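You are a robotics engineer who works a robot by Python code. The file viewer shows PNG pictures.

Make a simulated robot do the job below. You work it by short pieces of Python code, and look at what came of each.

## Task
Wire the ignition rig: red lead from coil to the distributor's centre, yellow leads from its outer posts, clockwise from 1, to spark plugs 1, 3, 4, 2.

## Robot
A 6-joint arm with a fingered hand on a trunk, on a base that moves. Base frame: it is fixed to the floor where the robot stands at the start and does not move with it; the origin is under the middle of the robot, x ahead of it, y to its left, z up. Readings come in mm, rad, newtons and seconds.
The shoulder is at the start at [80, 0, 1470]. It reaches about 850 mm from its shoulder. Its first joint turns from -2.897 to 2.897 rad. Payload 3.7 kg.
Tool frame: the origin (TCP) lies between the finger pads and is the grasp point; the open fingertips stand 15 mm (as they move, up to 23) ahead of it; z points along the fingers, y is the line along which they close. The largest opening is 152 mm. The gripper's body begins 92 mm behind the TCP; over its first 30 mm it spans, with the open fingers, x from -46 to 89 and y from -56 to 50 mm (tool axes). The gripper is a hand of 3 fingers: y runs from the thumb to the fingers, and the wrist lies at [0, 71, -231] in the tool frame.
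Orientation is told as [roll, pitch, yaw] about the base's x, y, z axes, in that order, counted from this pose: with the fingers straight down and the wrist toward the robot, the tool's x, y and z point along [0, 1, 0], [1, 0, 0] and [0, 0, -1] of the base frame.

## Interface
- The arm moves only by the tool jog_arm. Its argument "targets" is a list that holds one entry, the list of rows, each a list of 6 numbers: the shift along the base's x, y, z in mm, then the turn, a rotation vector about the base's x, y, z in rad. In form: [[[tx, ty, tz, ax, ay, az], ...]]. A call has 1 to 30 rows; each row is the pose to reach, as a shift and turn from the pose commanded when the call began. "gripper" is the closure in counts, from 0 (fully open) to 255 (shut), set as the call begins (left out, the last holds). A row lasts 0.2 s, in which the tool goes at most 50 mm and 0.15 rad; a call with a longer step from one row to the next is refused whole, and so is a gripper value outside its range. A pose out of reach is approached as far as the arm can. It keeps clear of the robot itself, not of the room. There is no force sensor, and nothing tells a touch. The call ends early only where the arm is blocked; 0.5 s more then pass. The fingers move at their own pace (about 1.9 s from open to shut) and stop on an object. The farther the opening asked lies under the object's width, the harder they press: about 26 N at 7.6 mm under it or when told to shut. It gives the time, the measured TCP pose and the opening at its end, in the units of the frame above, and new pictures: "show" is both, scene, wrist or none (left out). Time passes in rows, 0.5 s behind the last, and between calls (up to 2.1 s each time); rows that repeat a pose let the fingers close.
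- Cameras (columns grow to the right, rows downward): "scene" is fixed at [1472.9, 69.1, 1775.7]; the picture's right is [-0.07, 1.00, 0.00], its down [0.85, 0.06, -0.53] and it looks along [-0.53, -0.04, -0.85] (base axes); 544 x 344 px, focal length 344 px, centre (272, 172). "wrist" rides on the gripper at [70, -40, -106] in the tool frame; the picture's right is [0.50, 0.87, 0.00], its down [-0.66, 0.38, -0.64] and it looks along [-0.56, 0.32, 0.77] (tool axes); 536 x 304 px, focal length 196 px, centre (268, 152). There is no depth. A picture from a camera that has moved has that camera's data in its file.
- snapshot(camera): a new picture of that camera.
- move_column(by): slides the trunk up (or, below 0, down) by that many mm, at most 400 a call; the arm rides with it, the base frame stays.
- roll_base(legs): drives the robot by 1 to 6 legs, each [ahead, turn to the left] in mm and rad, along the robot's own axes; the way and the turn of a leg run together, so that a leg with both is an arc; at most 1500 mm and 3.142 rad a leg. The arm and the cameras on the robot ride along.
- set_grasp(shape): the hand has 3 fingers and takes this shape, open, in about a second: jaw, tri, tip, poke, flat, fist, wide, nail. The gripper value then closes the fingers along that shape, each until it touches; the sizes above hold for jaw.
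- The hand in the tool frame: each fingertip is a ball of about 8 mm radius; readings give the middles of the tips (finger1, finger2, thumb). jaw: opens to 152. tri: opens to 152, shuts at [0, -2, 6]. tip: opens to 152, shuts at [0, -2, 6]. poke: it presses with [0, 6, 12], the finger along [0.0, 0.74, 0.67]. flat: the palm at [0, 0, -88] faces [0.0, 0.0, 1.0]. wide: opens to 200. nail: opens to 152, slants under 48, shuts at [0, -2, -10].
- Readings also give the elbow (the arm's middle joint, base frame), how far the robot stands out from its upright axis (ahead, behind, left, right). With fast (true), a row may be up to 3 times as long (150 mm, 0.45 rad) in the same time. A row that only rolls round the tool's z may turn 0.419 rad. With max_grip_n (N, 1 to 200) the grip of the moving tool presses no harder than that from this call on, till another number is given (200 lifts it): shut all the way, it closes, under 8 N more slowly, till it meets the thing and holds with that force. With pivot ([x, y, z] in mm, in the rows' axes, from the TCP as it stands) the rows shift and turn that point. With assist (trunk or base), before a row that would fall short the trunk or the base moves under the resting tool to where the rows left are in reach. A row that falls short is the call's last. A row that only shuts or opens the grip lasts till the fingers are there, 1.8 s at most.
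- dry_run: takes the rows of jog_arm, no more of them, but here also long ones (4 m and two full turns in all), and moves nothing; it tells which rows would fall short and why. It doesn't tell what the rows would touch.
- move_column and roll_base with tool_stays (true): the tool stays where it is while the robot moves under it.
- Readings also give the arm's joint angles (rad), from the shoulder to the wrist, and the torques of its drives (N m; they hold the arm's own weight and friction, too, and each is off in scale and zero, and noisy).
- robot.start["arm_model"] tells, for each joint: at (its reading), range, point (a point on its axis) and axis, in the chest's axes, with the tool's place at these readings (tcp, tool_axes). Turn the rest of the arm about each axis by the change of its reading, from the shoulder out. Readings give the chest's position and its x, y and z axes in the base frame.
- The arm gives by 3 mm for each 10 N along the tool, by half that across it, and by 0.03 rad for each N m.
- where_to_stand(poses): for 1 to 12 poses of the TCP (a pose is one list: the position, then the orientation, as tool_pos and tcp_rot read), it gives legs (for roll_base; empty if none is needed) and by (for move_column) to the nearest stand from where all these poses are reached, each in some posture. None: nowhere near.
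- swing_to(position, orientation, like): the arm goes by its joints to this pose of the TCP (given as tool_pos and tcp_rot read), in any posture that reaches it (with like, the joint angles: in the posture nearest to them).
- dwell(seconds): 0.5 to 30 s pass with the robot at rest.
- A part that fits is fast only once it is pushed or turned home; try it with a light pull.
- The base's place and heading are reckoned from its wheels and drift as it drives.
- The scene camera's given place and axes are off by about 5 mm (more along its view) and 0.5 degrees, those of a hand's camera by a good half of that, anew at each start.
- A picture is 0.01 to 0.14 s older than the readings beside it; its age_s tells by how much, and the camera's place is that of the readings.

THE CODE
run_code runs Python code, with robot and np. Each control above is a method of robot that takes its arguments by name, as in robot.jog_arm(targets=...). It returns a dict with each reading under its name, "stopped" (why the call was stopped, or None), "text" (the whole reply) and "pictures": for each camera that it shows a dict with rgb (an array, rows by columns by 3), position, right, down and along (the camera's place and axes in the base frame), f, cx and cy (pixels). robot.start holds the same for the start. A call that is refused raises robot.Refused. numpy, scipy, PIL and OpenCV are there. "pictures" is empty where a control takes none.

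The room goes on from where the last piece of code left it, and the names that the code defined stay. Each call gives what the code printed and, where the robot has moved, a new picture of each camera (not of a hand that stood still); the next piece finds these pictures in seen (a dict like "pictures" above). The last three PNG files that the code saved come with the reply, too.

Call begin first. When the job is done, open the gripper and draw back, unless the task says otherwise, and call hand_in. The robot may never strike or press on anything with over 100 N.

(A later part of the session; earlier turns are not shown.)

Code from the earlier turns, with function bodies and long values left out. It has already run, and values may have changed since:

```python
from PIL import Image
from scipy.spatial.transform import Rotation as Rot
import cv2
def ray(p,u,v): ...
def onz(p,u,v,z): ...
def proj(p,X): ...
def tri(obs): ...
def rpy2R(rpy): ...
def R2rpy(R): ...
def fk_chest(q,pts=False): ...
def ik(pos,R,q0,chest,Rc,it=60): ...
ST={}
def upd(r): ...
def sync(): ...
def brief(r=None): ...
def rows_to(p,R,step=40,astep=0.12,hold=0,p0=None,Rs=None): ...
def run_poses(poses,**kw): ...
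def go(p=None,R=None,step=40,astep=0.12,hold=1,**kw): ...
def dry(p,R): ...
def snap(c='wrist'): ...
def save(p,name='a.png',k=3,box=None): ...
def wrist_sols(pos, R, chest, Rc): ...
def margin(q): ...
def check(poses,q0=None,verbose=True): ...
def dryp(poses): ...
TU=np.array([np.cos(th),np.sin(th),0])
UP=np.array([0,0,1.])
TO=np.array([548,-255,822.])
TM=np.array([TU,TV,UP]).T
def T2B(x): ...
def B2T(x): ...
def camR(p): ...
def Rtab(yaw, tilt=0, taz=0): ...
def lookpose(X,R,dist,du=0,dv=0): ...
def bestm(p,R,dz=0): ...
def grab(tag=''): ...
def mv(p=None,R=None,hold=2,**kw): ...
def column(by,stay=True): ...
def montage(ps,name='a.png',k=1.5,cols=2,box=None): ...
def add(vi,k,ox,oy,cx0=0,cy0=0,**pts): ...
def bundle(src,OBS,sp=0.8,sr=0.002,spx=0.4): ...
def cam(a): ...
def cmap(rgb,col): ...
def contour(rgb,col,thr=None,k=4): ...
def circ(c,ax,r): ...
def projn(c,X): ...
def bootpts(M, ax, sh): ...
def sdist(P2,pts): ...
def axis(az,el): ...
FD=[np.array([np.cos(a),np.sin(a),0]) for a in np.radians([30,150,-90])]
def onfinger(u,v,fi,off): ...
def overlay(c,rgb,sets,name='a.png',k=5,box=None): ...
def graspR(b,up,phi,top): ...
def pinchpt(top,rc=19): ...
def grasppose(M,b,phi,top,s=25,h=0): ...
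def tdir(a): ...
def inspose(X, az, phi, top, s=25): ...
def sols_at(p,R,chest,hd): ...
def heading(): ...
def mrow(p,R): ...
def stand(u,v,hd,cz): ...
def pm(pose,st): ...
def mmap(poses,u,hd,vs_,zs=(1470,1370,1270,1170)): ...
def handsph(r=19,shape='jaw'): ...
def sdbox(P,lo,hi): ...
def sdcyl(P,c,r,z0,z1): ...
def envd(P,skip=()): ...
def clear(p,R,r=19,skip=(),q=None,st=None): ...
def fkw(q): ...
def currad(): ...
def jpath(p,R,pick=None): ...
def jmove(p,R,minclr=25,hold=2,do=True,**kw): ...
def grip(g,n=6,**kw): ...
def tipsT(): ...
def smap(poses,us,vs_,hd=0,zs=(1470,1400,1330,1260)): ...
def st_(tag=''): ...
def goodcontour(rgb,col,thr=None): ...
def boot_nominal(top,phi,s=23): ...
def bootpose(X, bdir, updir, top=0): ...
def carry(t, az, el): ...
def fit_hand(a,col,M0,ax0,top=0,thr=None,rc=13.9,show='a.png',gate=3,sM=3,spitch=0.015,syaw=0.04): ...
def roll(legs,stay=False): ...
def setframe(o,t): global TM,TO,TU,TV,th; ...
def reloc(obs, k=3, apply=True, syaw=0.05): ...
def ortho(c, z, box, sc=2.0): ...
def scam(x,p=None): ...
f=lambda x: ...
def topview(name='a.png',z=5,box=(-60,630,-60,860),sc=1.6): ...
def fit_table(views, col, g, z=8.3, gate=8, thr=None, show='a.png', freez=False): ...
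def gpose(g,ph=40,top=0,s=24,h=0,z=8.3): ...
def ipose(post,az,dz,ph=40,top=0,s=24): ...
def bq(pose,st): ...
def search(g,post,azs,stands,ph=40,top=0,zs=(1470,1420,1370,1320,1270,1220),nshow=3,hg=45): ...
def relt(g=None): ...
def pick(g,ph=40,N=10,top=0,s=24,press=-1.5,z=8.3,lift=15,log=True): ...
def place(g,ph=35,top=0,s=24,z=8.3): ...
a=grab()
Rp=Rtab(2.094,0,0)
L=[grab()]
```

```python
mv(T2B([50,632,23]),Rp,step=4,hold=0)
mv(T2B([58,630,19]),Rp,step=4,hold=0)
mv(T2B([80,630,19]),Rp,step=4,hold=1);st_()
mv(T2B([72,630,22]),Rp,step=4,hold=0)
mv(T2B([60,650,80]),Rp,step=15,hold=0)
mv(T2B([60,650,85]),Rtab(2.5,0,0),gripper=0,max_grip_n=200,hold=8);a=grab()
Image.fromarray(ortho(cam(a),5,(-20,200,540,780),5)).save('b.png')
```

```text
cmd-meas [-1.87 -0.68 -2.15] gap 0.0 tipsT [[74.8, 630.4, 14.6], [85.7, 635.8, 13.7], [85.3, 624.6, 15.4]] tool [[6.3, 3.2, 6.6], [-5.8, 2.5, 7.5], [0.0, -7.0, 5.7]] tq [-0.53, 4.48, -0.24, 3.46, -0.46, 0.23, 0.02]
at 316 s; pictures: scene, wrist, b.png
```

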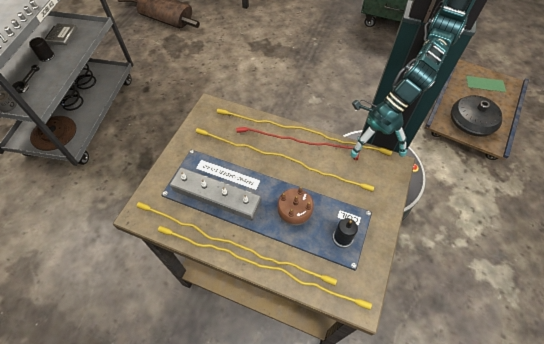

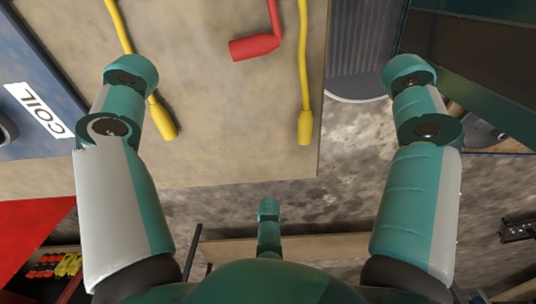

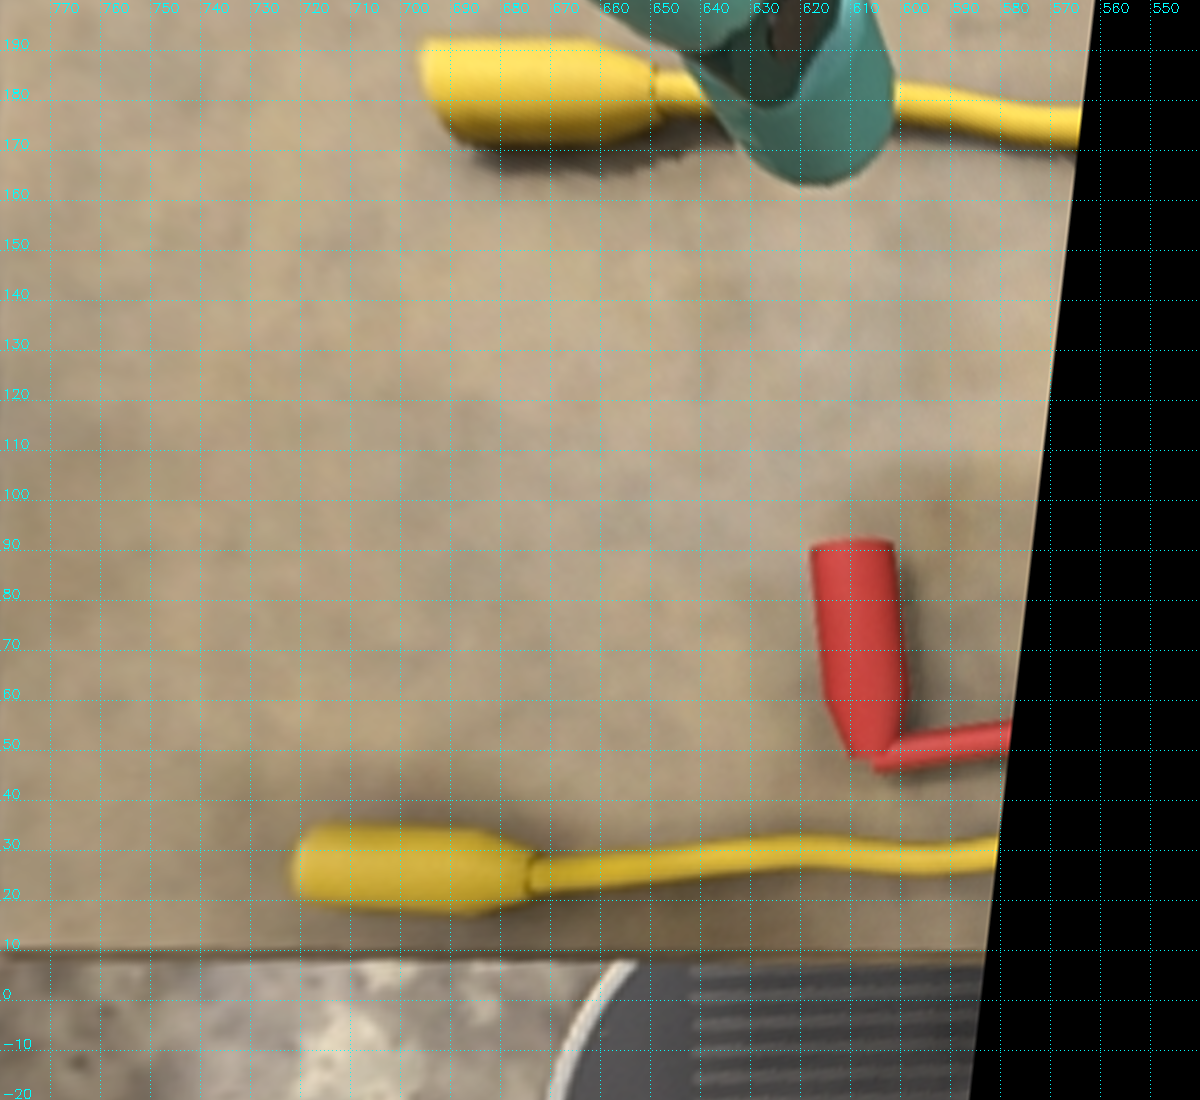

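```python
mv(T2B([70,510,90]),Rtab(2.5,0,0),hold=3);a=grab()
Image.fromarray(ortho(cam(a),3.3,(-20,200,400,700),4)).save('b.png')
topview(box=(-40,300,0,820),sc=2)
```

```text
no IK at 2 [773.74 250.65 911.4 ]
Traceback (most recent call last):
  File "code52", line 2, in <module>
    mv(T2B([70,510,90]),Rtab(2.5,0,0),hold=3);a=grab()
    ~~^^^^^^^^^^^^^^^^^^^^^^^^^^^^^^^^^^^^^^^
  File "code12", line 11, in mv
    check(poses);raise Exception('path not ok')
                 ^^^^^^^^^^^^^^^^^^^^^^^^^^^^^^
Exception: path not ok
at 316 s; pictures: none, as the robot has not moved
```

```python
mv(T2B([70,500,90]),Rtab(2.094,0,0),hold=3);a=grab()
Image.fromarray(ortho(cam(a),3.3,(-20,200,400,700),4)).save('b.png')
```

```text
at 318 s; pictures: scene, wrist, b.png
```

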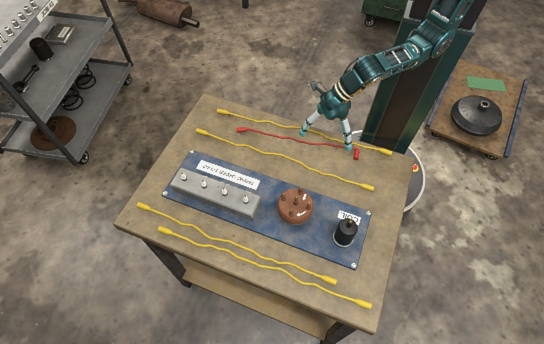

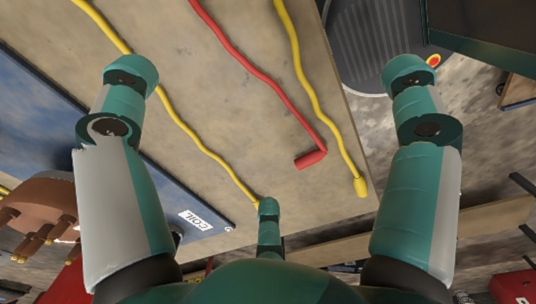

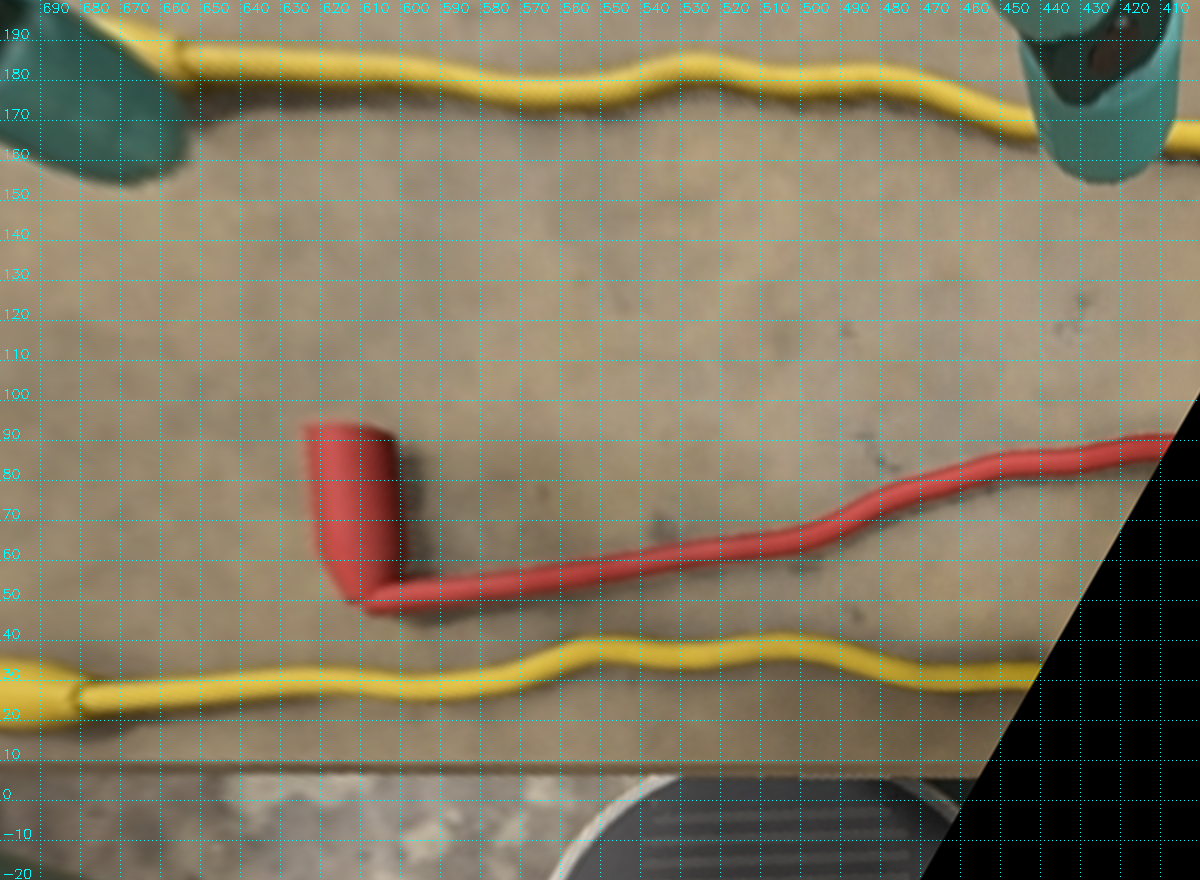

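```python
mv(T2B([54,468,50]),Rp,gripper=242,hold=9,step=15)
mv(T2B([54,468,15.5]),Rp,hold=1,step=8);st_()
for t in ([68,490],[70,540],[82,570]):
    mv(T2B([*t,15.5]),Rp,hold=0,step=6)
st_()
mv(T2B([76,570,18]),Rp,hold=0,step=6)
mv(T2B([90,600,90]),Rp,hold=0,step=20);grip(0,8);a=grab()
Image.fromarray(ortho(cam(a),5,(-20,220,480,780),4)).save('b.png')
```

```text
cmd-meas [-1.02 -0.08 -1.25] gap 7.1 tipsT [[43.2, 468.1, 11.3], [60.5, 479.0, 11.1], [60.4, 457.6, 11.8]] tool [[10.2, 5.9, 5.5], [-10.2, 6.7, 5.6], [0.6, -11.8, 4.9]] tq [0.06, 6.12, -0.28, 3.46, -0.17, 0.44, 0.03]
 cmd-meas [-1.55 -0.04 -0.75] gap 7.2 tipsT [[71.8, 570.1, 10.8], [90.1, 580.2, 10.4], [88.9, 559.5, 11.3]] tool [[10.2, 5.9, 5.5], [-10.8, 5.5, 5.8], [0.6, -11.8, 4.9]] tq [-0.17, 4.6, -0.24, 3.43, -0.11, 0.25, -0.05]
at 334 s; pictures: scene, wrist, b.png
```

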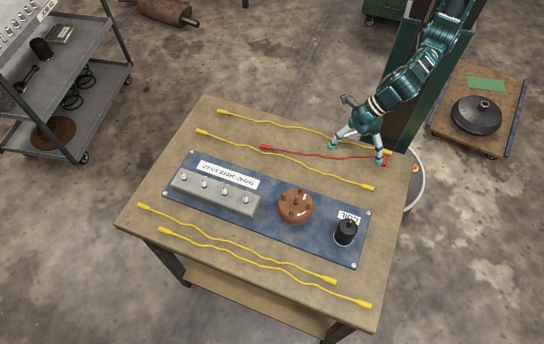

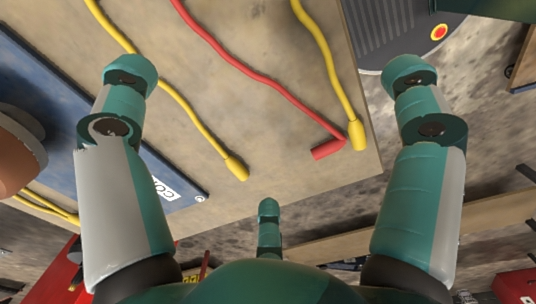

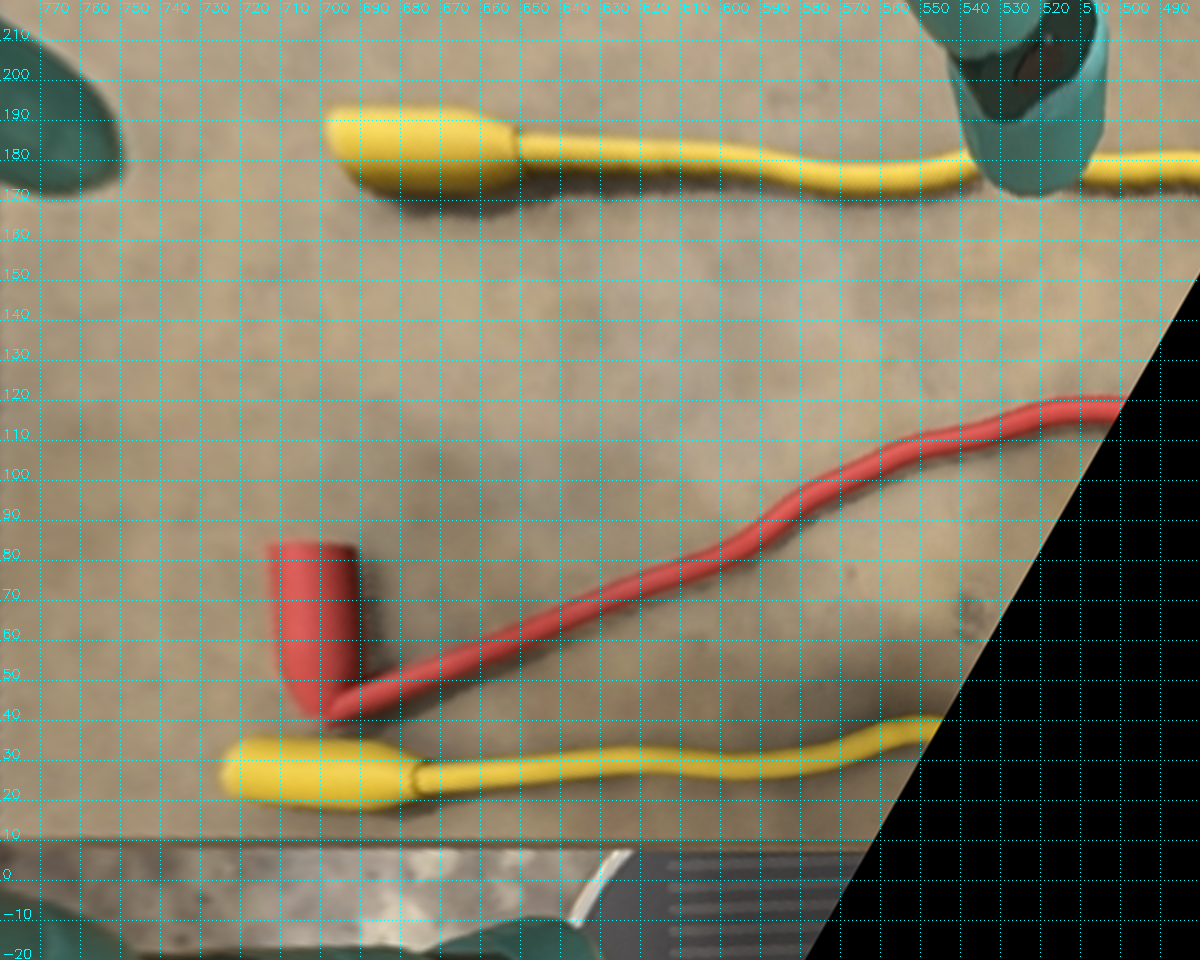

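```python
mv(T2B([53,612,55]),Rp,gripper=245,hold=9,step=15)
mv(T2B([53,612,15.5]),Rp,hold=1,step=8);st_()
mv(T2B([98,606,15.5]),Rp,hold=1,step=5);a=grab()
mv(T2B([92,606,18]),Rp,hold=0,step=6)
mv(T2B([100,620,90]),Rp,hold=0,step=20);grip(0,8);a=grab()
Image.fromarray(ortho(cam(a),5,(-20,220,480,780),4)).save('b.png')
```

```text
cmd-meas [-2.2  -1.39 -0.05] gap 6.4 tipsT [[43.8, 613.9, 9.4], [61.3, 623.7, 8.6], [60.3, 604.0, 9.3]] tool [[9.6, 6.1, 6.2], [-10.4, 5.9, 6.9], [0.3, -10.7, 6.2]] tq [-0.37, 3.35, -0.39, 3.49, -0.46, 0.29, 0.04]
at 347 s; pictures: scene, wrist, b.png
```

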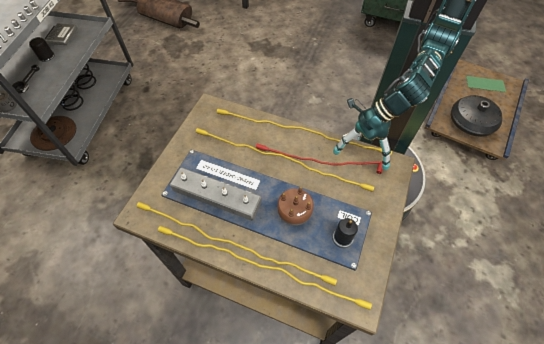

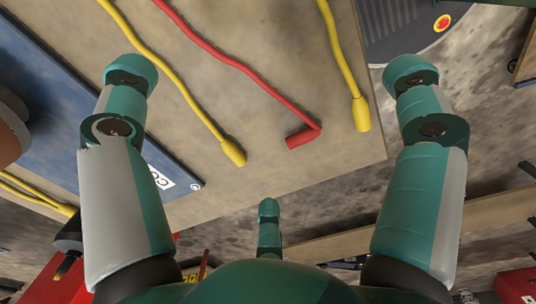

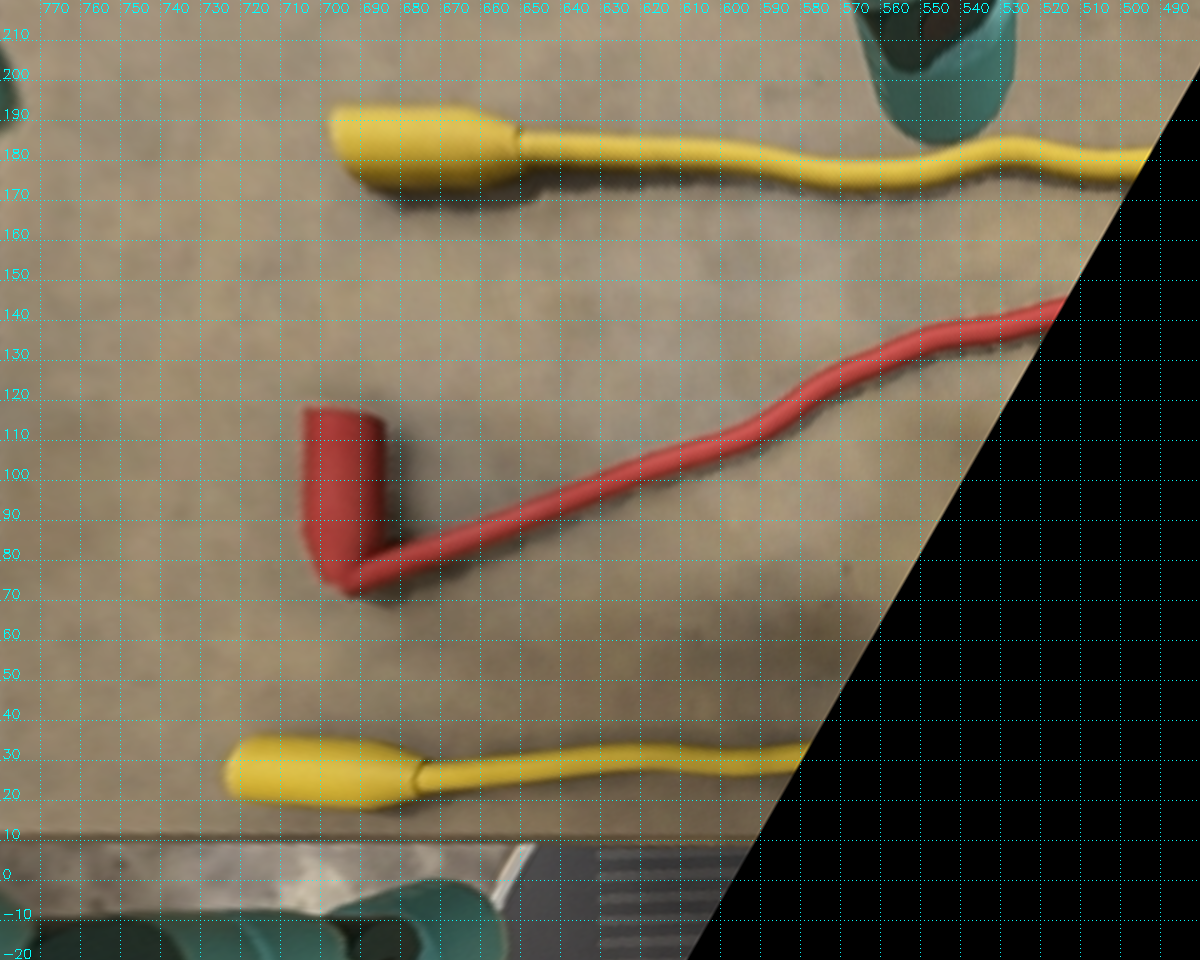

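```python
def swing(tail,a0,a1,rad=40,z=17,R=None):
    R=Rp if R is None else R
    P=lambda a,z:T2B([tail[0]+rad*np.cos(np.radians(a)),tail[1]+rad*np.sin(np.radians(a)),z])
    mv(P(a0,55),R,gripper=245,hold=9,step=15,max_grip_n=200);mv(P(a0,z),R,hold=0,step=8)
    n=int(abs(a1-a0)/7)+1
    run_poses([(P(a,z),R) for a in np.linspace(a0,a1,n+1)[1:]]+[(P(a1,z),R)])
    mv(P(a1-np.sign(a1-a0)*8,z+3),R,hold=0,step=6);mv(P(a1-np.sign(a1-a0)*8,70),R,hold=0,step=15)
swing((75,692),-38,34,rad=41)
mv(T2B([100,670,85]),Rp,hold=0,step=20);grip(0,8);a=grab()
Image.fromarray(ortho(cam(a),5,(-20,220,520,800),4)).save('b.png')
```

```text
at 361 s; pictures: scene, wrist, b.png
```

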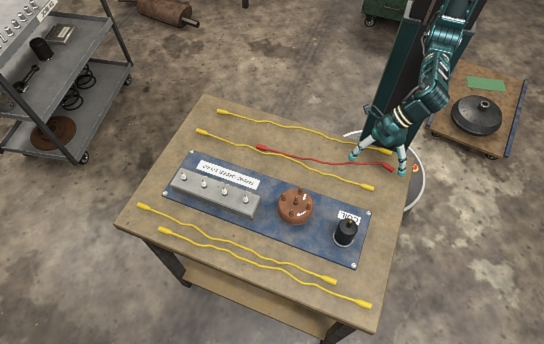

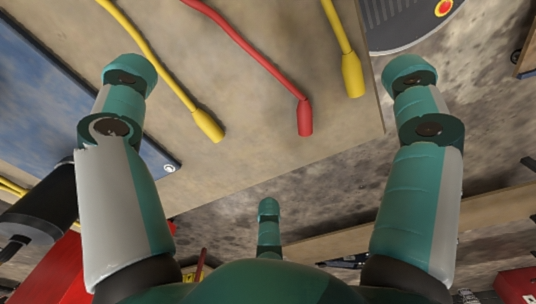

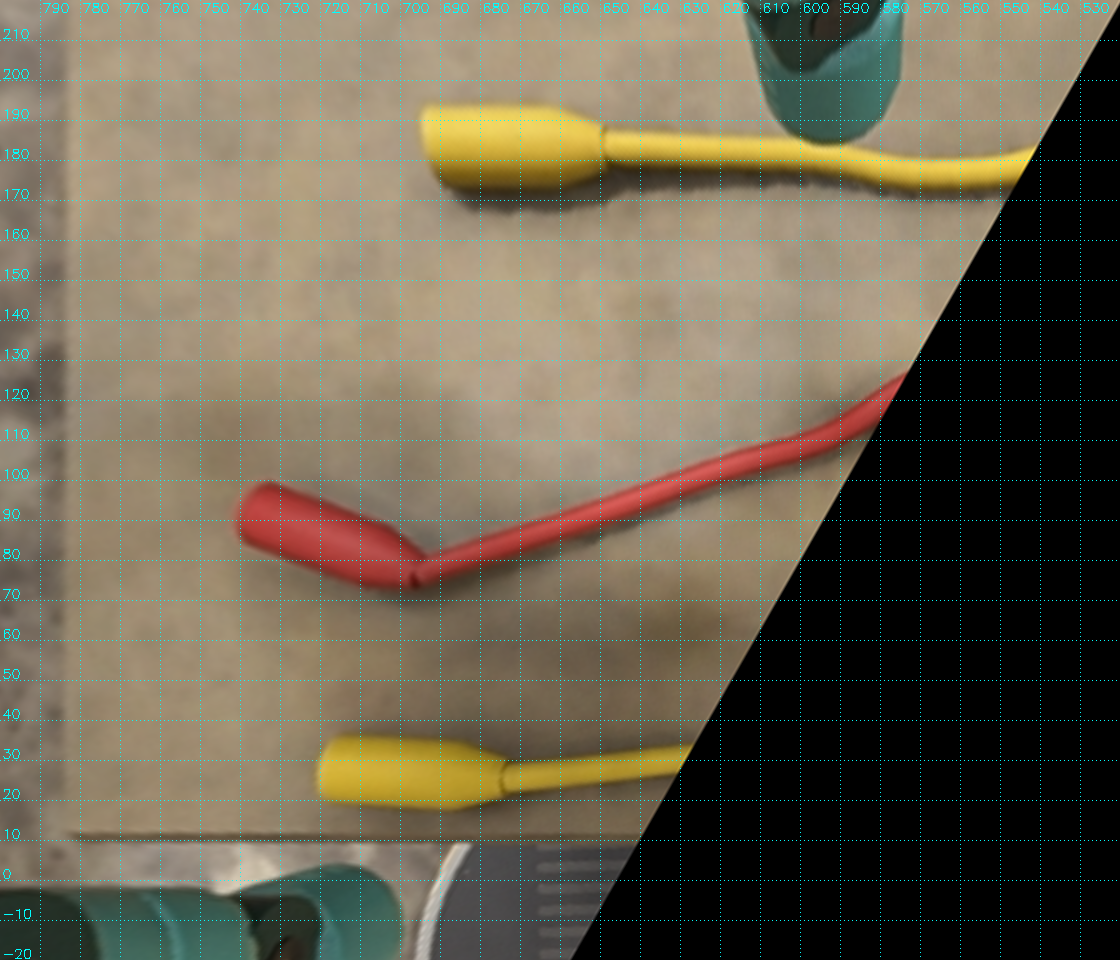

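```python
def footprint(a,pose,box,sc=4,name='b.png',z=5,r=24):
    im=ortho(cam(a),z,box,sc);S=handsph(r);P=((pose[0]+S[:,:3]@pose[1].T)-TO)@TM
    for p,rad in zip(P,S[:,3]):
        hb=p[2]-rad
        if hb<20:
            rr=np.sqrt(max(rad**2-max(p[2]-(16.5 if hb>7 else 12),0)**2,1))
            cv2.circle(im,(int((box[3]-p[1])*sc),int((box[1]-p[0])*sc)),int(rr*sc),(255,0,255) if hb<7 else (255,255,255),1)
    Image.fromarray(im).save(name)
mv(T2B([58,652,55]),Rp,gripper=245,hold=9,step=15)
mv(T2B([58,652,15.5]),Rp,hold=0,step=8)
mv(T2B([99,652,15.5]),Rp,hold=1,step=5)
mv(T2B([93,652,18]),Rp,hold=0,step=6)
mv(T2B([110,670,85]),Rp,hold=0,step=20);grip(0,8);a=grab()
g=fit_table([a],'r',[110,732,80],gate=14)
footprint(a,gpose(g,35),(-20,220,520,800))
for cz in (0,-50):print(bestm(*gpose(g,35),cz),bestm(*gpose(g,35,h=45),cz))
```

```text
boot at [120.01 737.63] z 8.3 az 75.9 n [92] rms 0.12
(-1, None) (np.float64(0.07689253623104753), array([ 0.53,  0.44,  0.  ,  0.76,  0.31, -1.93, -1.08]))
(np.float64(0.04705198295233215), array([ 0.53,  0.43,  0.  ,  0.8 ,  0.32, -1.96, -1.07])) (-1, None)
at 373 s; pictures: scene, wrist, a.png, b.png
```

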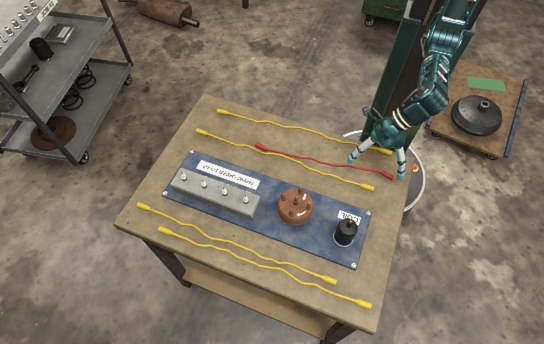

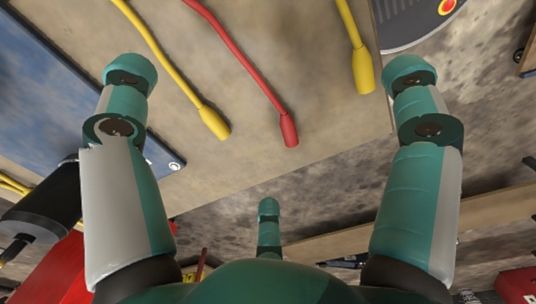

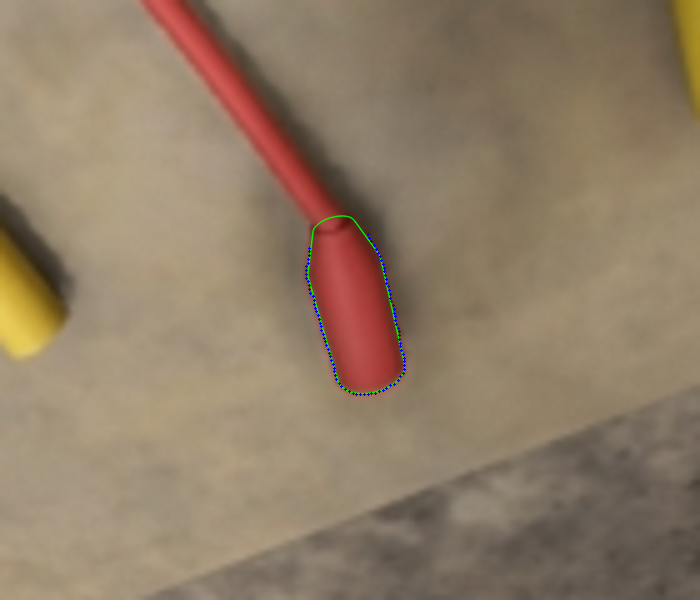

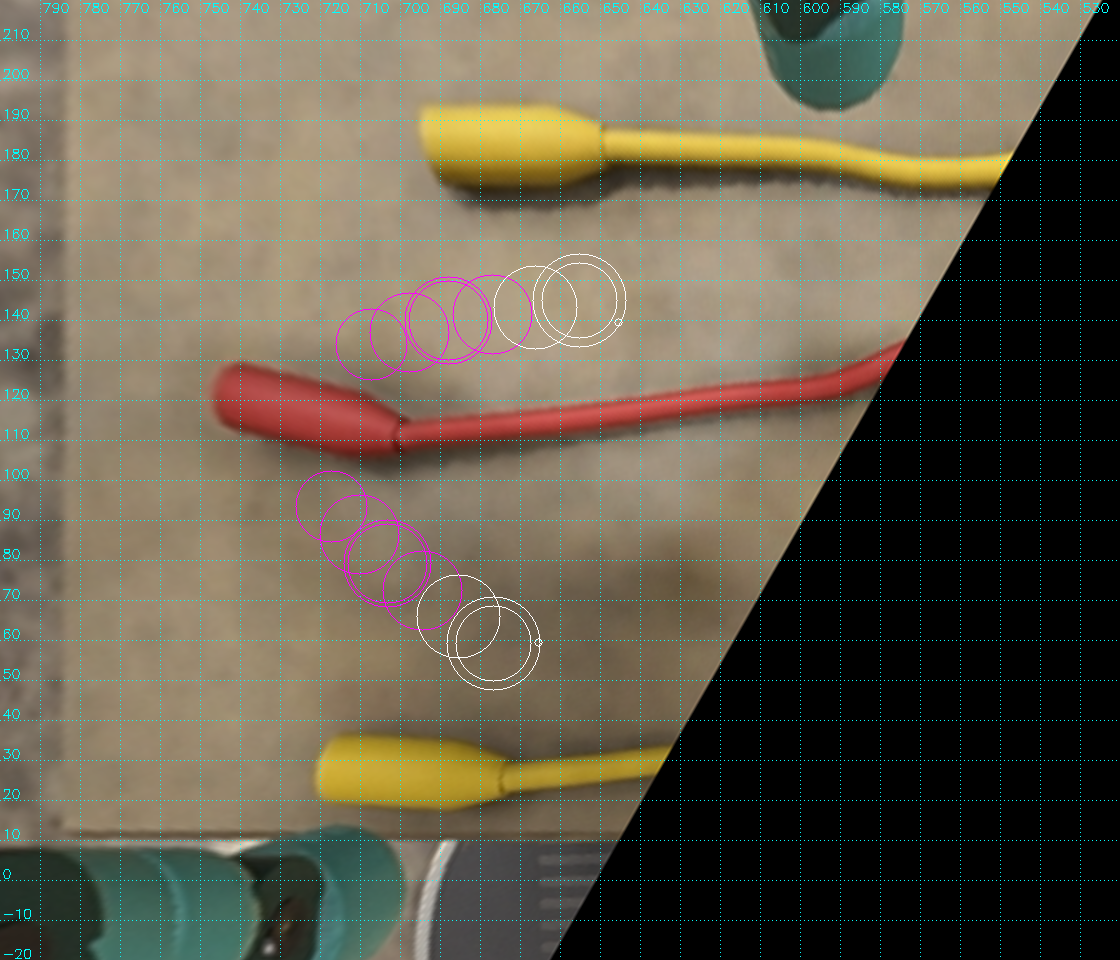

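```python
tail=np.array([110.3,698.8])
def gfrom(tail,az): return np.array([tail[0]+40*np.cos(np.radians(az)),tail[1]+40*np.sin(np.radians(az)),az])
for az in (45,55,65):
    print(az,[(round(bestm(*gpose(gfrom(tail,az),35),cz)[0],2),round(bestm(*gpose(gfrom(tail,az),35,h=45),cz)[0],2)) for cz in (8,-20,-50)])
for az in (120,135,150,165,180):
    print('coil',az,[(round(bestm(*ipose('CO',az,-28,35),cz)[0],2),round(bestm(*ipose('CO',az,30,35),cz)[0],2)) for cz in (0,-30,-60,-100)])
print(B2T(ST['chest']),ST['chest'])
```

```text
45 [(np.float64(0.34), np.float64(0.15)), (np.float64(0.21), np.float64(0.05)), (np.float64(0.1), -1)]
55 [(np.float64(0.34), np.float64(0.1)), (np.float64(0.18), -1), (np.float64(0.05), -1)]
65 [(-1, np.float64(0.09)), (np.float64(0.19), -1), (np.float64(0.03), -1)]
coil 120 [(-1, -1), (-1, -1), (-1, -1), (-1, np.float64(0.24))]
coil 135 [(-1, np.float64(0.39)), (-1, np.float64(0.44)), (np.float64(0.42), np.float64(0.38)), (np.float64(0.41), np.float64(0.31))]
coil 150 [(np.float64(0.51), np.float64(0.68)), (np.float64(0.74), np.float64(0.62)), (np.float64(0.68), np.float64(0.57)), (np.float64(0.6), np.float64(0.5))]
coil 165 [(np.float64(0.89), np.float64(0.92)), (np.float64(0.98), np.float64(0.85)), (np.float64(0.91), np.float64(0.79)), (np.float64(0.83), np.float64(0.7))]
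coil 180 [(np.float64(1.03), np.float64(1.16)), (np.float64(1.18), np.float64(1.08)), (np.float64(1.15), np.float64(0.99)), (np.float64(1.04), np.float64(0.88))]
[-306.99  729.2   644.95] [ 470.8  537.7 1467.6]
at 373 s; pictures: none, as the robot has not moved
```

```python
for ph in (35,40):
  for az in (55,76):
    o=[]
    for cz in (0,-70,-140,-210):
        P=gpose(gfrom(tail,az),ph,2);m1,q=bq(P,(ST['chest']+[0,0,cz],heading()));m2,_=bq(gpose(gfrom(tail,az),ph,2,h=45),(ST['chest']+[0,0,cz],heading()))
        o.append((round(m1,2),round(m2,2)))
    print(ph,az,o,'wrist',B2T(P[0]+P[1]@[0,71,-231]))
for az in (90,120,150,180,-150):
    print('coil',az,[(round(bq(ipose('CO',az,-28,35,2),(ST['chest']+[0,0,cz],heading()))[0],2),round(bq(ipose('CO',az,30,35,2),(ST['chest']+[0,0,cz],heading()))[0],2)) for cz in (0,-30,-60,-100)])
print('top0 vs stand');
for az in (55,76):
    smap([gpose(gfrom(tail,az),35),gpose(gfrom(tail,az),35,h=45)],(-290,-340),range(350,800,75),zs=(1478,1450,1420,1380))
```

```text
35 55 [(-1, np.float64(0.26)), (np.float64(0.26), np.float64(0.26)), (np.float64(0.27), np.float64(0.28)), (np.float64(0.29), np.float64(0.31))] wrist [-12.6  523.28  92.63]
35 76 [(-1, -1), (-1, -1), (-1, -1), (-1, np.float64(0.02))] wrist [ 58.46 490.89  92.63]
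40 55 [(-1, np.float64(0.32)), (np.float64(0.31), np.float64(0.31)), (np.float64(0.3), np.float64(0.31)), (np.float64(0.31), np.float64(0.31))] wrist [ -7.88 530.02 112.38]
40 76 [(-1, -1), (np.float64(0.06), np.float64(0.01)), (np.float64(0.0), np.float64(0.0)), (np.float64(0.01), np.float64(0.02))] wrist [ 60.45 498.87 112.38]
coil 90 [(-1, -1), (-1, -1), (-1, -1), (-1, -1)]
coil 120 [(-1, np.float64(0.36)), (-1, np.float64(0.37)), (np.float64(0.39), np.float64(0.25)), (np.float64(0.32), np.float64(0.11))]
coil 150 [(np.float64(0.39), np.float64(0.29)), (np.float64(0.42), np.float64(0.17)), (np.float64(0.28), np.float64(0.07)), (np.float64(0.13), -1)]
coil 180 [(np.float64(0.52), np.float64(0.25)), (np.float64(0.37), np.float64(0.14)), (np.float64(0.25), np.float64(0.04)), (np.float64(0.1), -1)]
coil -150 [(-1, np.float64(0.39)), (np.float64(0.44), np.float64(0.26)), (np.float64(0.38), np.float64(0.15)), (np.float64(0.21), np.float64(0.02))]
top0 vs stand
           350      425      500      575      650      725
 -290  0.75/147 0.66/147 0.48/147 0.30/147 0.16/147 0.08/147
 -340  0.70/145 0.66/147 0.50/147 0.35/147 0.24/147 0.07/145
           350      425      500      575      650      725
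 -290  0.48/145 0.41/147 0.26/147 0.14/147 0.07/147        -
 -340  0.42/142 0.33/145 0.22/145 0.11/145 0.06/145        -
at 373 s; pictures: none, as the robot has not moved
```

```python
swing(tail,122,86,rad=41)
mv(T2B([120,680,85]),Rp,hold=0,step=20);grip(0,8);a=grab()
g=fit_table([a],'r',gfrom(tail,52),gate=12)
footprint(a,gpose(g,35),(-20,220,520,800))
for cz in (10,0):print(bestm(*gpose(g,35),cz),bestm(*gpose(g,35,h=45),cz))
```

```text
boot at [142.22 724.52] z 8.3 az 42.6 n [96] rms 0.11
(np.float64(0.36112582638395097), array([ 0.63,  0.22,  0.  ,  0.89,  0.59, -1.65, -0.72])) (np.float64(0.17368819636496746), array([ 0.63,  0.13,  0.  ,  1.2 ,  0.62, -1.83, -0.58]))
(np.float64(0.31421590989679915), array([ 0.63,  0.19,  0.  ,  0.97,  0.6 , -1.69, -0.68])) (np.float64(0.13779443824580495), array([ 0.63,  0.12,  0.  ,  1.25,  0.62, -1.87, -0.56]))
at 387 s; pictures: scene, wrist, a.png, b.png
```

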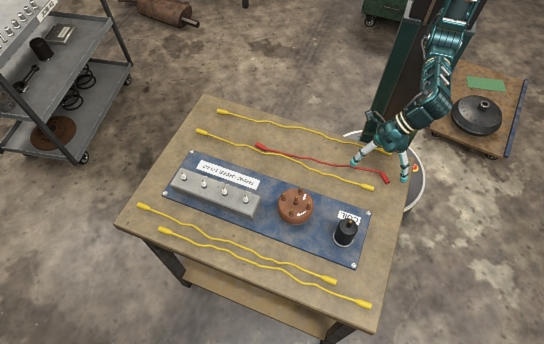

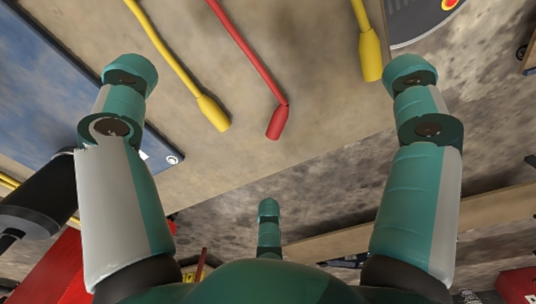

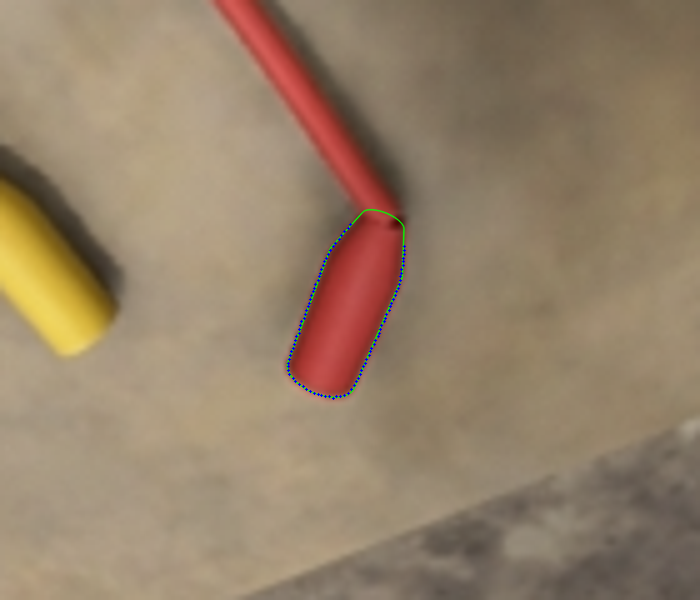

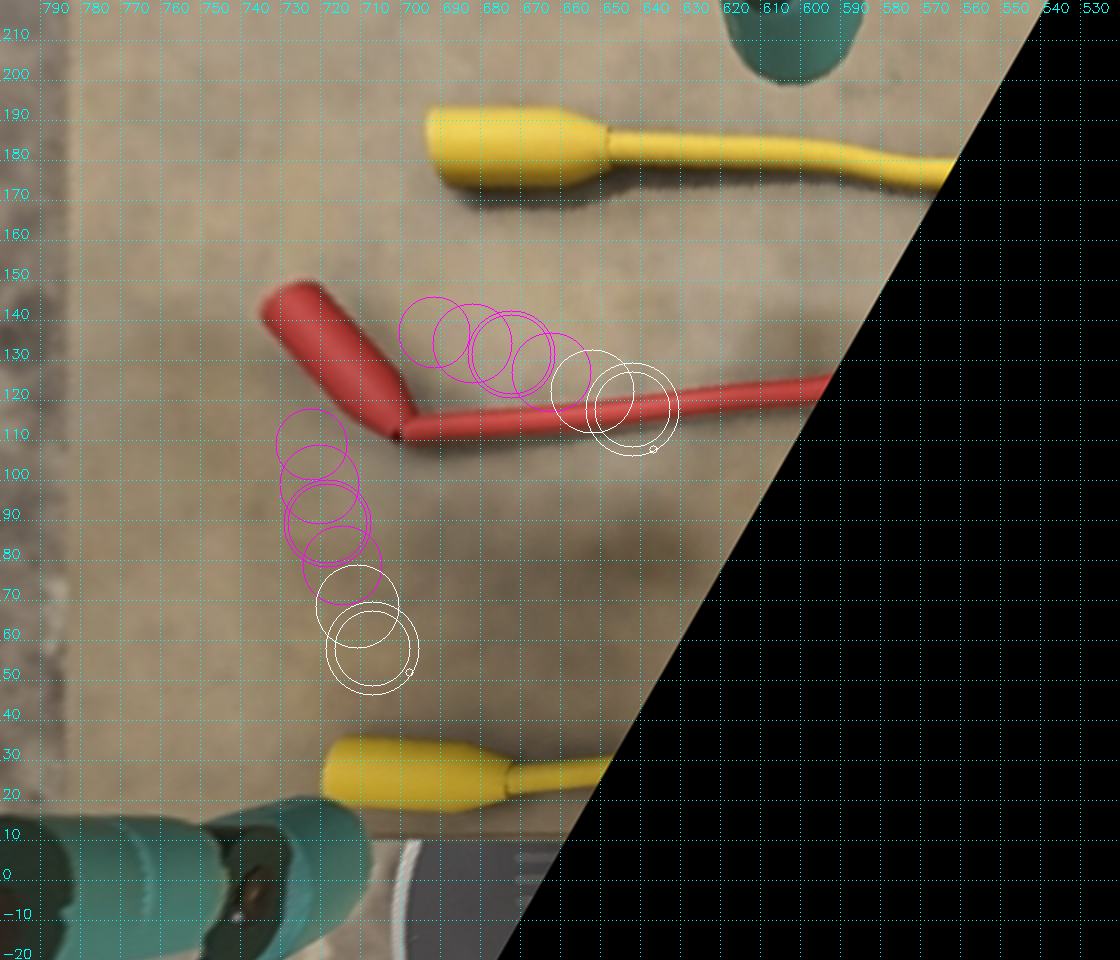

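```python
BM,BA=boot_nominal(0,np.radians(36),25)
def carry(t,az,el,top=0):
    az,el=np.radians(az),np.radians(el);h=tdir(az)
    return bootpose(T2B(t),h*np.cos(el)-UP*np.sin(el),UP*np.cos(el)+h*np.sin(el),top)
def wpath(W,step=20,astep=0.08,top=0):
    W=np.array(W,float);Ps=[]
    for a,b in zip(W,W[1:]):
        n=int(np.ceil(max(np.linalg.norm(b[:3]-a[:3])/step,np.radians(np.linalg.norm(b[3:]-a[3:]))/astep,1)))
        Ps+=[carry(w[:3],w[3],w[4],top) for w in [a+(b-a)*k/n for k in range(1,n+1)]]
    return Ps
def wcheck(W,dz=0,top=0,st=None):
    st=st or (ST['chest']+[0,0,dz],heading());o=[]
    for w in W:
        P=carry(w[:3],w[3],w[4],top);m_,q=bq(P,st);o.append((round(float(m_),2),clear(*P,17,q=q,st=st)[:2]))
    print(o)
W=[[142,724,35,43,0],[120,790,50,50,0],[110,830,60,60,0],[150,820,70,85,10],[210,790,90,110,35],[300,730,140,130,65],[373,643,190,135,90]]
wcheck(W,8)
for az in (125,130,135):
    for dz in (-50,-70,-90):wcheck([[373,643,z,az,90] for z in (150,100)],dz)
```

```text
[(0.22, (25.6, 'table')), (0.17, (40.6, 'table')), (0.11, (50.9, 'table')), (0.01, (65.0, 'table')), (0.14, (95.2, 'table')), (0.26, (92.1, 'coil')), (0.45, (65.3, 'CO'))]
[(-1.0, (26.8, 'CO')), (-1.0, (-0.9, 'CO'))]
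[(0.32, (26.8, 'CO')), (-1.0, (-0.9, 'CO'))]
[(0.26, (26.8, 'CO')), (-1.0, (-0.9, 'CO'))]
[(0.37, (26.8, 'CO')), (-1.0, (-0.9, 'CO'))]
[(0.33, (26.8, 'CO')), (-1.0, (-0.9, 'CO'))]
[(0.29, (26.8, 'CO')), (0.41, (-0.9, 'CO'))]
[(0.41, (26.8, 'CO')), (-1.0, (-0.8, 'CO'))]
[(0.38, (26.8, 'CO')), (0.48, (-0.8, 'CO'))]
[(0.34, (26.8, 'CO')), (0.43, (-0.8, 'CO'))]
at 387 s; pictures: none, as the robot has not moved
```

```python
def qpath(q0,q1,maxd=20,maxa=0.08):
    for n in range(1,300):
        Q=[q0+(q1-q0)*k/n for k in range(n+1)];Ps=[fkw(q) for q in Q]
        if all(np.linalg.norm(a[0]-b[0])<maxd and Rot.from_matrix(a[1]@b[1].T).magnitude()<maxa for a,b in zip(Ps,Ps[1:])):break
    return Ps[1:],Q[1:]
def bootstate(p,R,top=0):
    b=(-(R@BA))@TM;t=(R@FD[top])@TM
    return np.r_[B2T(p+R@BM),np.degrees(np.arcsin(-b[2])),np.degrees(np.arctan2(b[1]+t[1],b[0]+t[0]))]
stc=(ST['chest'],heading())
qa=bq(carry([100,810,45],48,0),stc)[1];qb=bq(carry([373,643,220],135,90),stc)[1];print(qa,qb)
Ps,Q=qpath(qa,qb)
for P,q in list(zip(Ps,Q))[::3]:print(bootstate(*P).round(),clear(*P,17,q=q)[:2])
```

```text
[ 0.43 -0.06  0.    1.44  0.65 -1.82 -0.46] [-0.12  0.77  0.    0.89 -1.13 -1.63 -1.04]
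[104. 804.  38.   2.  51.] (29.4, 'table')
[119. 785.  22.   9.  60.] (14.9, 'table')
[136. 764.  12.  16.  67.] (6.8, 'table')
[157. 742.   9.  24.  74.] (5.5, 'table')
[180. 720.  12.  32.  81.] (11.4, 'table')
[206. 699.  23.  40.  87.] (24.8, 'table')
[234. 681.  41.  48.  93.] (45.6, 'table')
[264. 665.  66.  57.  99.] (54.9, 'coil')
[294. 652.  99.  66. 106.] (40.4, 'coil')
[325. 644. 139.  75. 115.] (39.6, 'CO')
[354. 642. 185.  84. 125.] (66.4, 'CO')
at 387 s; pictures: none, as the robot has not moved
```

```python
stc=(ST['chest']+[0,0,8],heading())
for t in ([110,810,35],[160,830,45],[220,810,70],[290,750,110],[350,690,160]):
    print(t)
    for el in (0,20,40,60,80):
        print('  el',el,' '.join('%5.2f'%bq(carry(t,az,el),stc)[0] for az in range(45,166,15)))
```

```text
[110, 810, 35]
  el 0  0.29  0.17  0.15  0.26 -1.00 -1.00 -1.00 -1.00 -1.00
  el 20  0.11  0.02 -1.00  0.00  0.07  0.18 -1.00 -1.00 -1.00
  el 40 -1.00 -1.00 -1.00 -1.00 -1.00  0.01  0.09  0.19  0.29
  el 60 -1.00 -1.00 -1.00 -1.00 -1.00 -1.00  0.06  0.19  0.35
  el 80 -1.00 -1.00 -1.00  0.01 -1.00 -1.00  0.04  0.20  0.41
[160, 830, 45]
  el 0  0.34  0.23  0.26 -1.00 -1.00 -1.00 -1.00 -1.00 -1.00
  el 20  0.15  0.07  0.05  0.11 -1.00 -1.00 -1.00 -1.00 -1.00
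  el 40 -1.00 -1.00 -1.00 -1.00  0.04  0.12  0.20  0.29  0.38
  el 60  0.02  0.00 -1.00 -1.00 -1.00  0.03  0.12  0.23  0.38
  el 80 -1.00 -1.00 -1.00 -1.00 -1.00  0.04  0.10  0.24  0.44
[220, 810, 70]
  el 0  0.31  0.26 -1.00 -1.00 -1.00 -1.00 -1.00 -1.00 -1.00
  el 20  0.12  0.08  0.15 -1.00 -1.00 -1.00 -1.00 -1.00 -1.00
  el 40  0.01  0.01  0.06  0.20 -1.00 -1.00 -1.00 -1.00 -1.00
  el 60 -1.00 -1.00 -1.00 -1.00 -1.00  0.16  0.21  0.31  0.44
  el 80 -1.00 -1.00 -1.00 -1.00 -1.00 -1.00  0.18  0.32  0.53
[290, 750, 110]
  el 0  0.29 -1.00 -1.00 -1.00 -1.00 -1.00 -1.00 -1.00 -1.00
  el 20  0.13 -1.00 -1.00 -1.00 -1.00 -1.00 -1.00 -1.00 -1.00
  el 40 -1.00 -1.00 -1.00 -1.00 -1.00 -1.00 -1.00 -1.00 -1.00
  el 60 -1.00 -1.00 -1.00 -1.00 -1.00 -1.00  0.36  0.43  0.55
  el 80 -1.00 -1.00 -1.00 -1.00 -1.00 -1.00  0.30  0.45  0.65
[350, 690, 160]
  el 0 -1.00 -1.00 -1.00 -1.00 -1.00 -1.00 -1.00 -1.00 -1.00
  el 20 -1.00 -1.00 -1.00 -1.00 -1.00 -1.00 -1.00 -1.00 -1.00
  el 40 -1.00 -1.00 -1.00 -1.00 -1.00 -1.00 -1.00 -1.00 -1.00
  el 60 -1.00 -1.00 -1.00 -1.00 -1.00 -1.00 -1.00 -1.00  0.66
  el 80 -1.00 -1.00 -1.00 -1.00 -1.00 -1.00  0.41  0.54  0.73
at 387 s; pictures: none, as the robot has not moved
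```

```python
def dpplan(PT_,a0,a1,st,top=0,azr=None,step=28,da=7.5,de=10,cap=0.3):
    PT_=np.array(PT_,float);pos=[PT_[0]]
    for a,b in zip(PT_,PT_[1:]):
        n=int(np.ceil(np.linalg.norm(b-a)/step));pos+=[a+(b-a)*k/n for k in range(1,n+1)]
    azr=azr or (min(a0[0],a1[0])-20,max(a0[0],a1[0])+20)
    AZ=np.arange(azr[0],azr[1]+1,da);EL=np.arange(0,91,de);N=len(pos)
    Mg=np.zeros((N,len(AZ),len(EL)));Qs=np.zeros((N,len(AZ),len(EL),7))
    for i,t in enumerate(pos):
        for j,az in enumerate(AZ):
            for k,el in enumerate(EL):
                m_,q=bq(carry(t,az,el,top),st);Mg[i,j,k]=m_
                if q is not None:Qs[i,j,k]=q
    cost=np.where(Mg>0,(np.maximum(cap-Mg,0)/cap)**2*20,1e4)
    D=np.full(cost.shape,1e9);Bk={};j0,k0=np.argmin(abs(AZ-a0[0])),np.argmin(abs(EL-a0[1]));D[0,j0,k0]=0
    for i in range(1,N):
        for j in range(len(AZ)):
            for k in range(len(EL)):
                if cost[i,j,k]>=1e4:continue
                for dj in range(-3,4):
                    for dk in range(-2,3):
                        jj,kk=j-dj,k-dk
                        if 0<=jj<len(AZ) and 0<=kk<len(EL) and D[i-1,jj,kk]<1e8:
                            dq=np.abs(Qs[i,j,k]-Qs[i-1,jj,kk]).max()
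                            if dq>0.9:continue
                            c=D[i-1,jj,kk]+cost[i,j,k]+0.15*(dj*dj+1.5*dk*dk)+dq*dq*3
                            if c<D[i,j,k]:D[i,j,k]=c;Bk[i,j,k]=(jj,kk)
    j,k=np.argmin(abs(AZ-a1[0])),np.argmin(abs(EL-a1[1]))
    if D[-1,j,k]>1e8: print('no path');return None
    W=[];ms=[]
    for i in range(N-1,-1,-1):
        W.append([*pos[i],AZ[j],EL[k]]);ms.append(Mg[i,j,k])
        if i:j,k=Bk[i,j,k]
    W=np.array(W[::-1]);W[0,3:]=a0;W[-1,3:]=a1
    print('min margin %.2f'%min(ms),'az',W[:,3].round().tolist(),'el',W[:,4].round().tolist(),'clear',min(clear(*carry(w[:3],w[3],w[4],top),17)[:2] for w in W))
    return W
column(9)
stc=(ST['chest'],heading())
Wc=dpplan([[142,724,30],[110,790,35],[150,825,45],[220,810,75],[295,750,130],[373,643,215]],(43,0),(133,90),stc)
```

```text
min margin 0.24 az [43.0, 68.0, 76.0, 83.0, 98.0, 106.0, 113.0, 128.0, 136.0, 143.0, 143.0, 143.0, 143.0, 143.0, 136.0, 136.0, 136.0, 136.0, 133.0] el [0.0, 0.0, 0.0, 0.0, 10.0, 20.0, 30.0, 40.0, 50.0, 50.0, 60.0, 60.0, 60.0, 60.0, 70.0, 80.0, 80.0, 90.0, 90.0] clear (20.6, 'table')
at 388 s; pictures: scene, wrist
```

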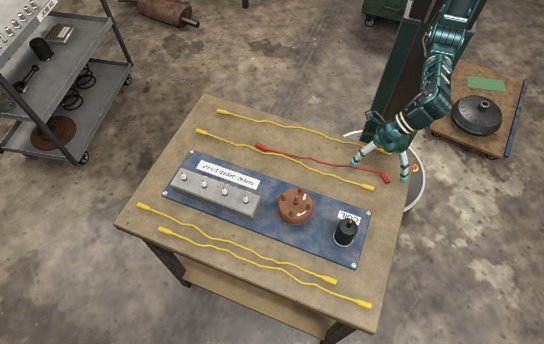

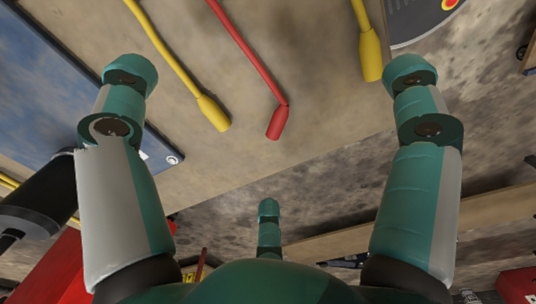

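```python
grip(150,3)
mv(T2B([140,700,130]),Rp)
jmove(*gpose(g,36,h=60),hold=0,minclr=20)
mv(*gpose(g,36,h=24),gripper=165,hold=4,step=12);b=grab()
g=fit_table([b],'r',g)
L=list(pick(g,36,7,lift=20))
BM,BA=fit_hand(L[0],'r',*boot_nominal(0,np.radians(36),25),show=None)
BM,BA=fit_hand(L[1],'r',BM,BA,show='b.png',spitch=0.03)
```

```text
jpath 21 clear (36.3, 'table', 24) box [124. 705.  76.] [137. 734. 120.] q [ 0.62  0.11  0.    1.29  0.62 -1.89 -0.52]
boot at [140.57 725.82] z 8.3 az 41.5 n [98] rms 0.14
3 cmd-meas [ 0.55 -1.19 -0.45] gap 34.9 tipsT [[137.5, 723.7, 38.8], [135.4, 692.4, 7.6], [105.3, 725.8, 8.1]] tool [[21.8, 13.5, 6.2], [-22.5, 13.4, 6.5], [0.2, -25.5, 5.9]] tq [-0.11, 6.06, -0.23, 2.38, 0.68, -0.3, -0.12]
211 cmd-meas [ 0.82 -1.73  0.35] gap 26.4 tipsT [[131.7, 720.7, 30.5], [130.2, 699.1, 7.9], [110.4, 722.4, 7.4]] tool [[15.8, 8.9, 3.6], [-15.5, 8.3, 4.4], [-0.2, -18.1, 5.2]] tq [-0.31, 5.39, -0.34, 2.46, 0.68, -0.34, -0.04]
shut cmd-meas [ 0.06 -0.29  0.85] gap 22.1 tipsT [[130.8, 717.9, 25.4], [131.0, 699.6, 6.1], [110.7, 721.2, 5.9]] tool [[12.6, 7.0, 3.7], [-13.9, 7.6, 5.3], [0.2, -18.4, 4.8]] tq [-0.23, 5.1, -0.28, 2.37, 0.35, -0.2, 0.03]
up cmd-meas [ 0.44 -1.53 -0.25] gap 23.0 tipsT [[131.2, 719.8, 49.0], [130.6, 700.9, 28.8], [111.7, 723.7, 27.8]] tool [[13.8, 7.7, 3.9], [-13.9, 7.6, 5.3], [0.8, -18.2, 6.7]] tq [0.11, 5.97, -0.37, 2.41, 0.85, -0.24, -0.14]
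in hand M [ 5.83  0.75 24.63] ax [-0.52 -0.26 -0.81] chg(lat,up,ax) [-2.26 -0.09  2.04] yaw,pitch [1.95 0.19] tips dist [19.61 14.98 14.6 ] s [11.78 24.19 24.06] h [19.58  0.31 -0.03] n 53 rms 0.42
in hand M [ 5.37  1.03 25.52] ax [-0.52 -0.26 -0.81] chg(lat,up,ax) [ 0.51 -0.72 -0.56] yaw,pitch [-0.13  0.17] tips dist [21.27 14.57 15.1 ] s [11.42 24.72 22.74] h [21.3   1.32 -0.37] n 64 rms 0.32
at 406 s; pictures: scene, wrist, a.png, b.png
```

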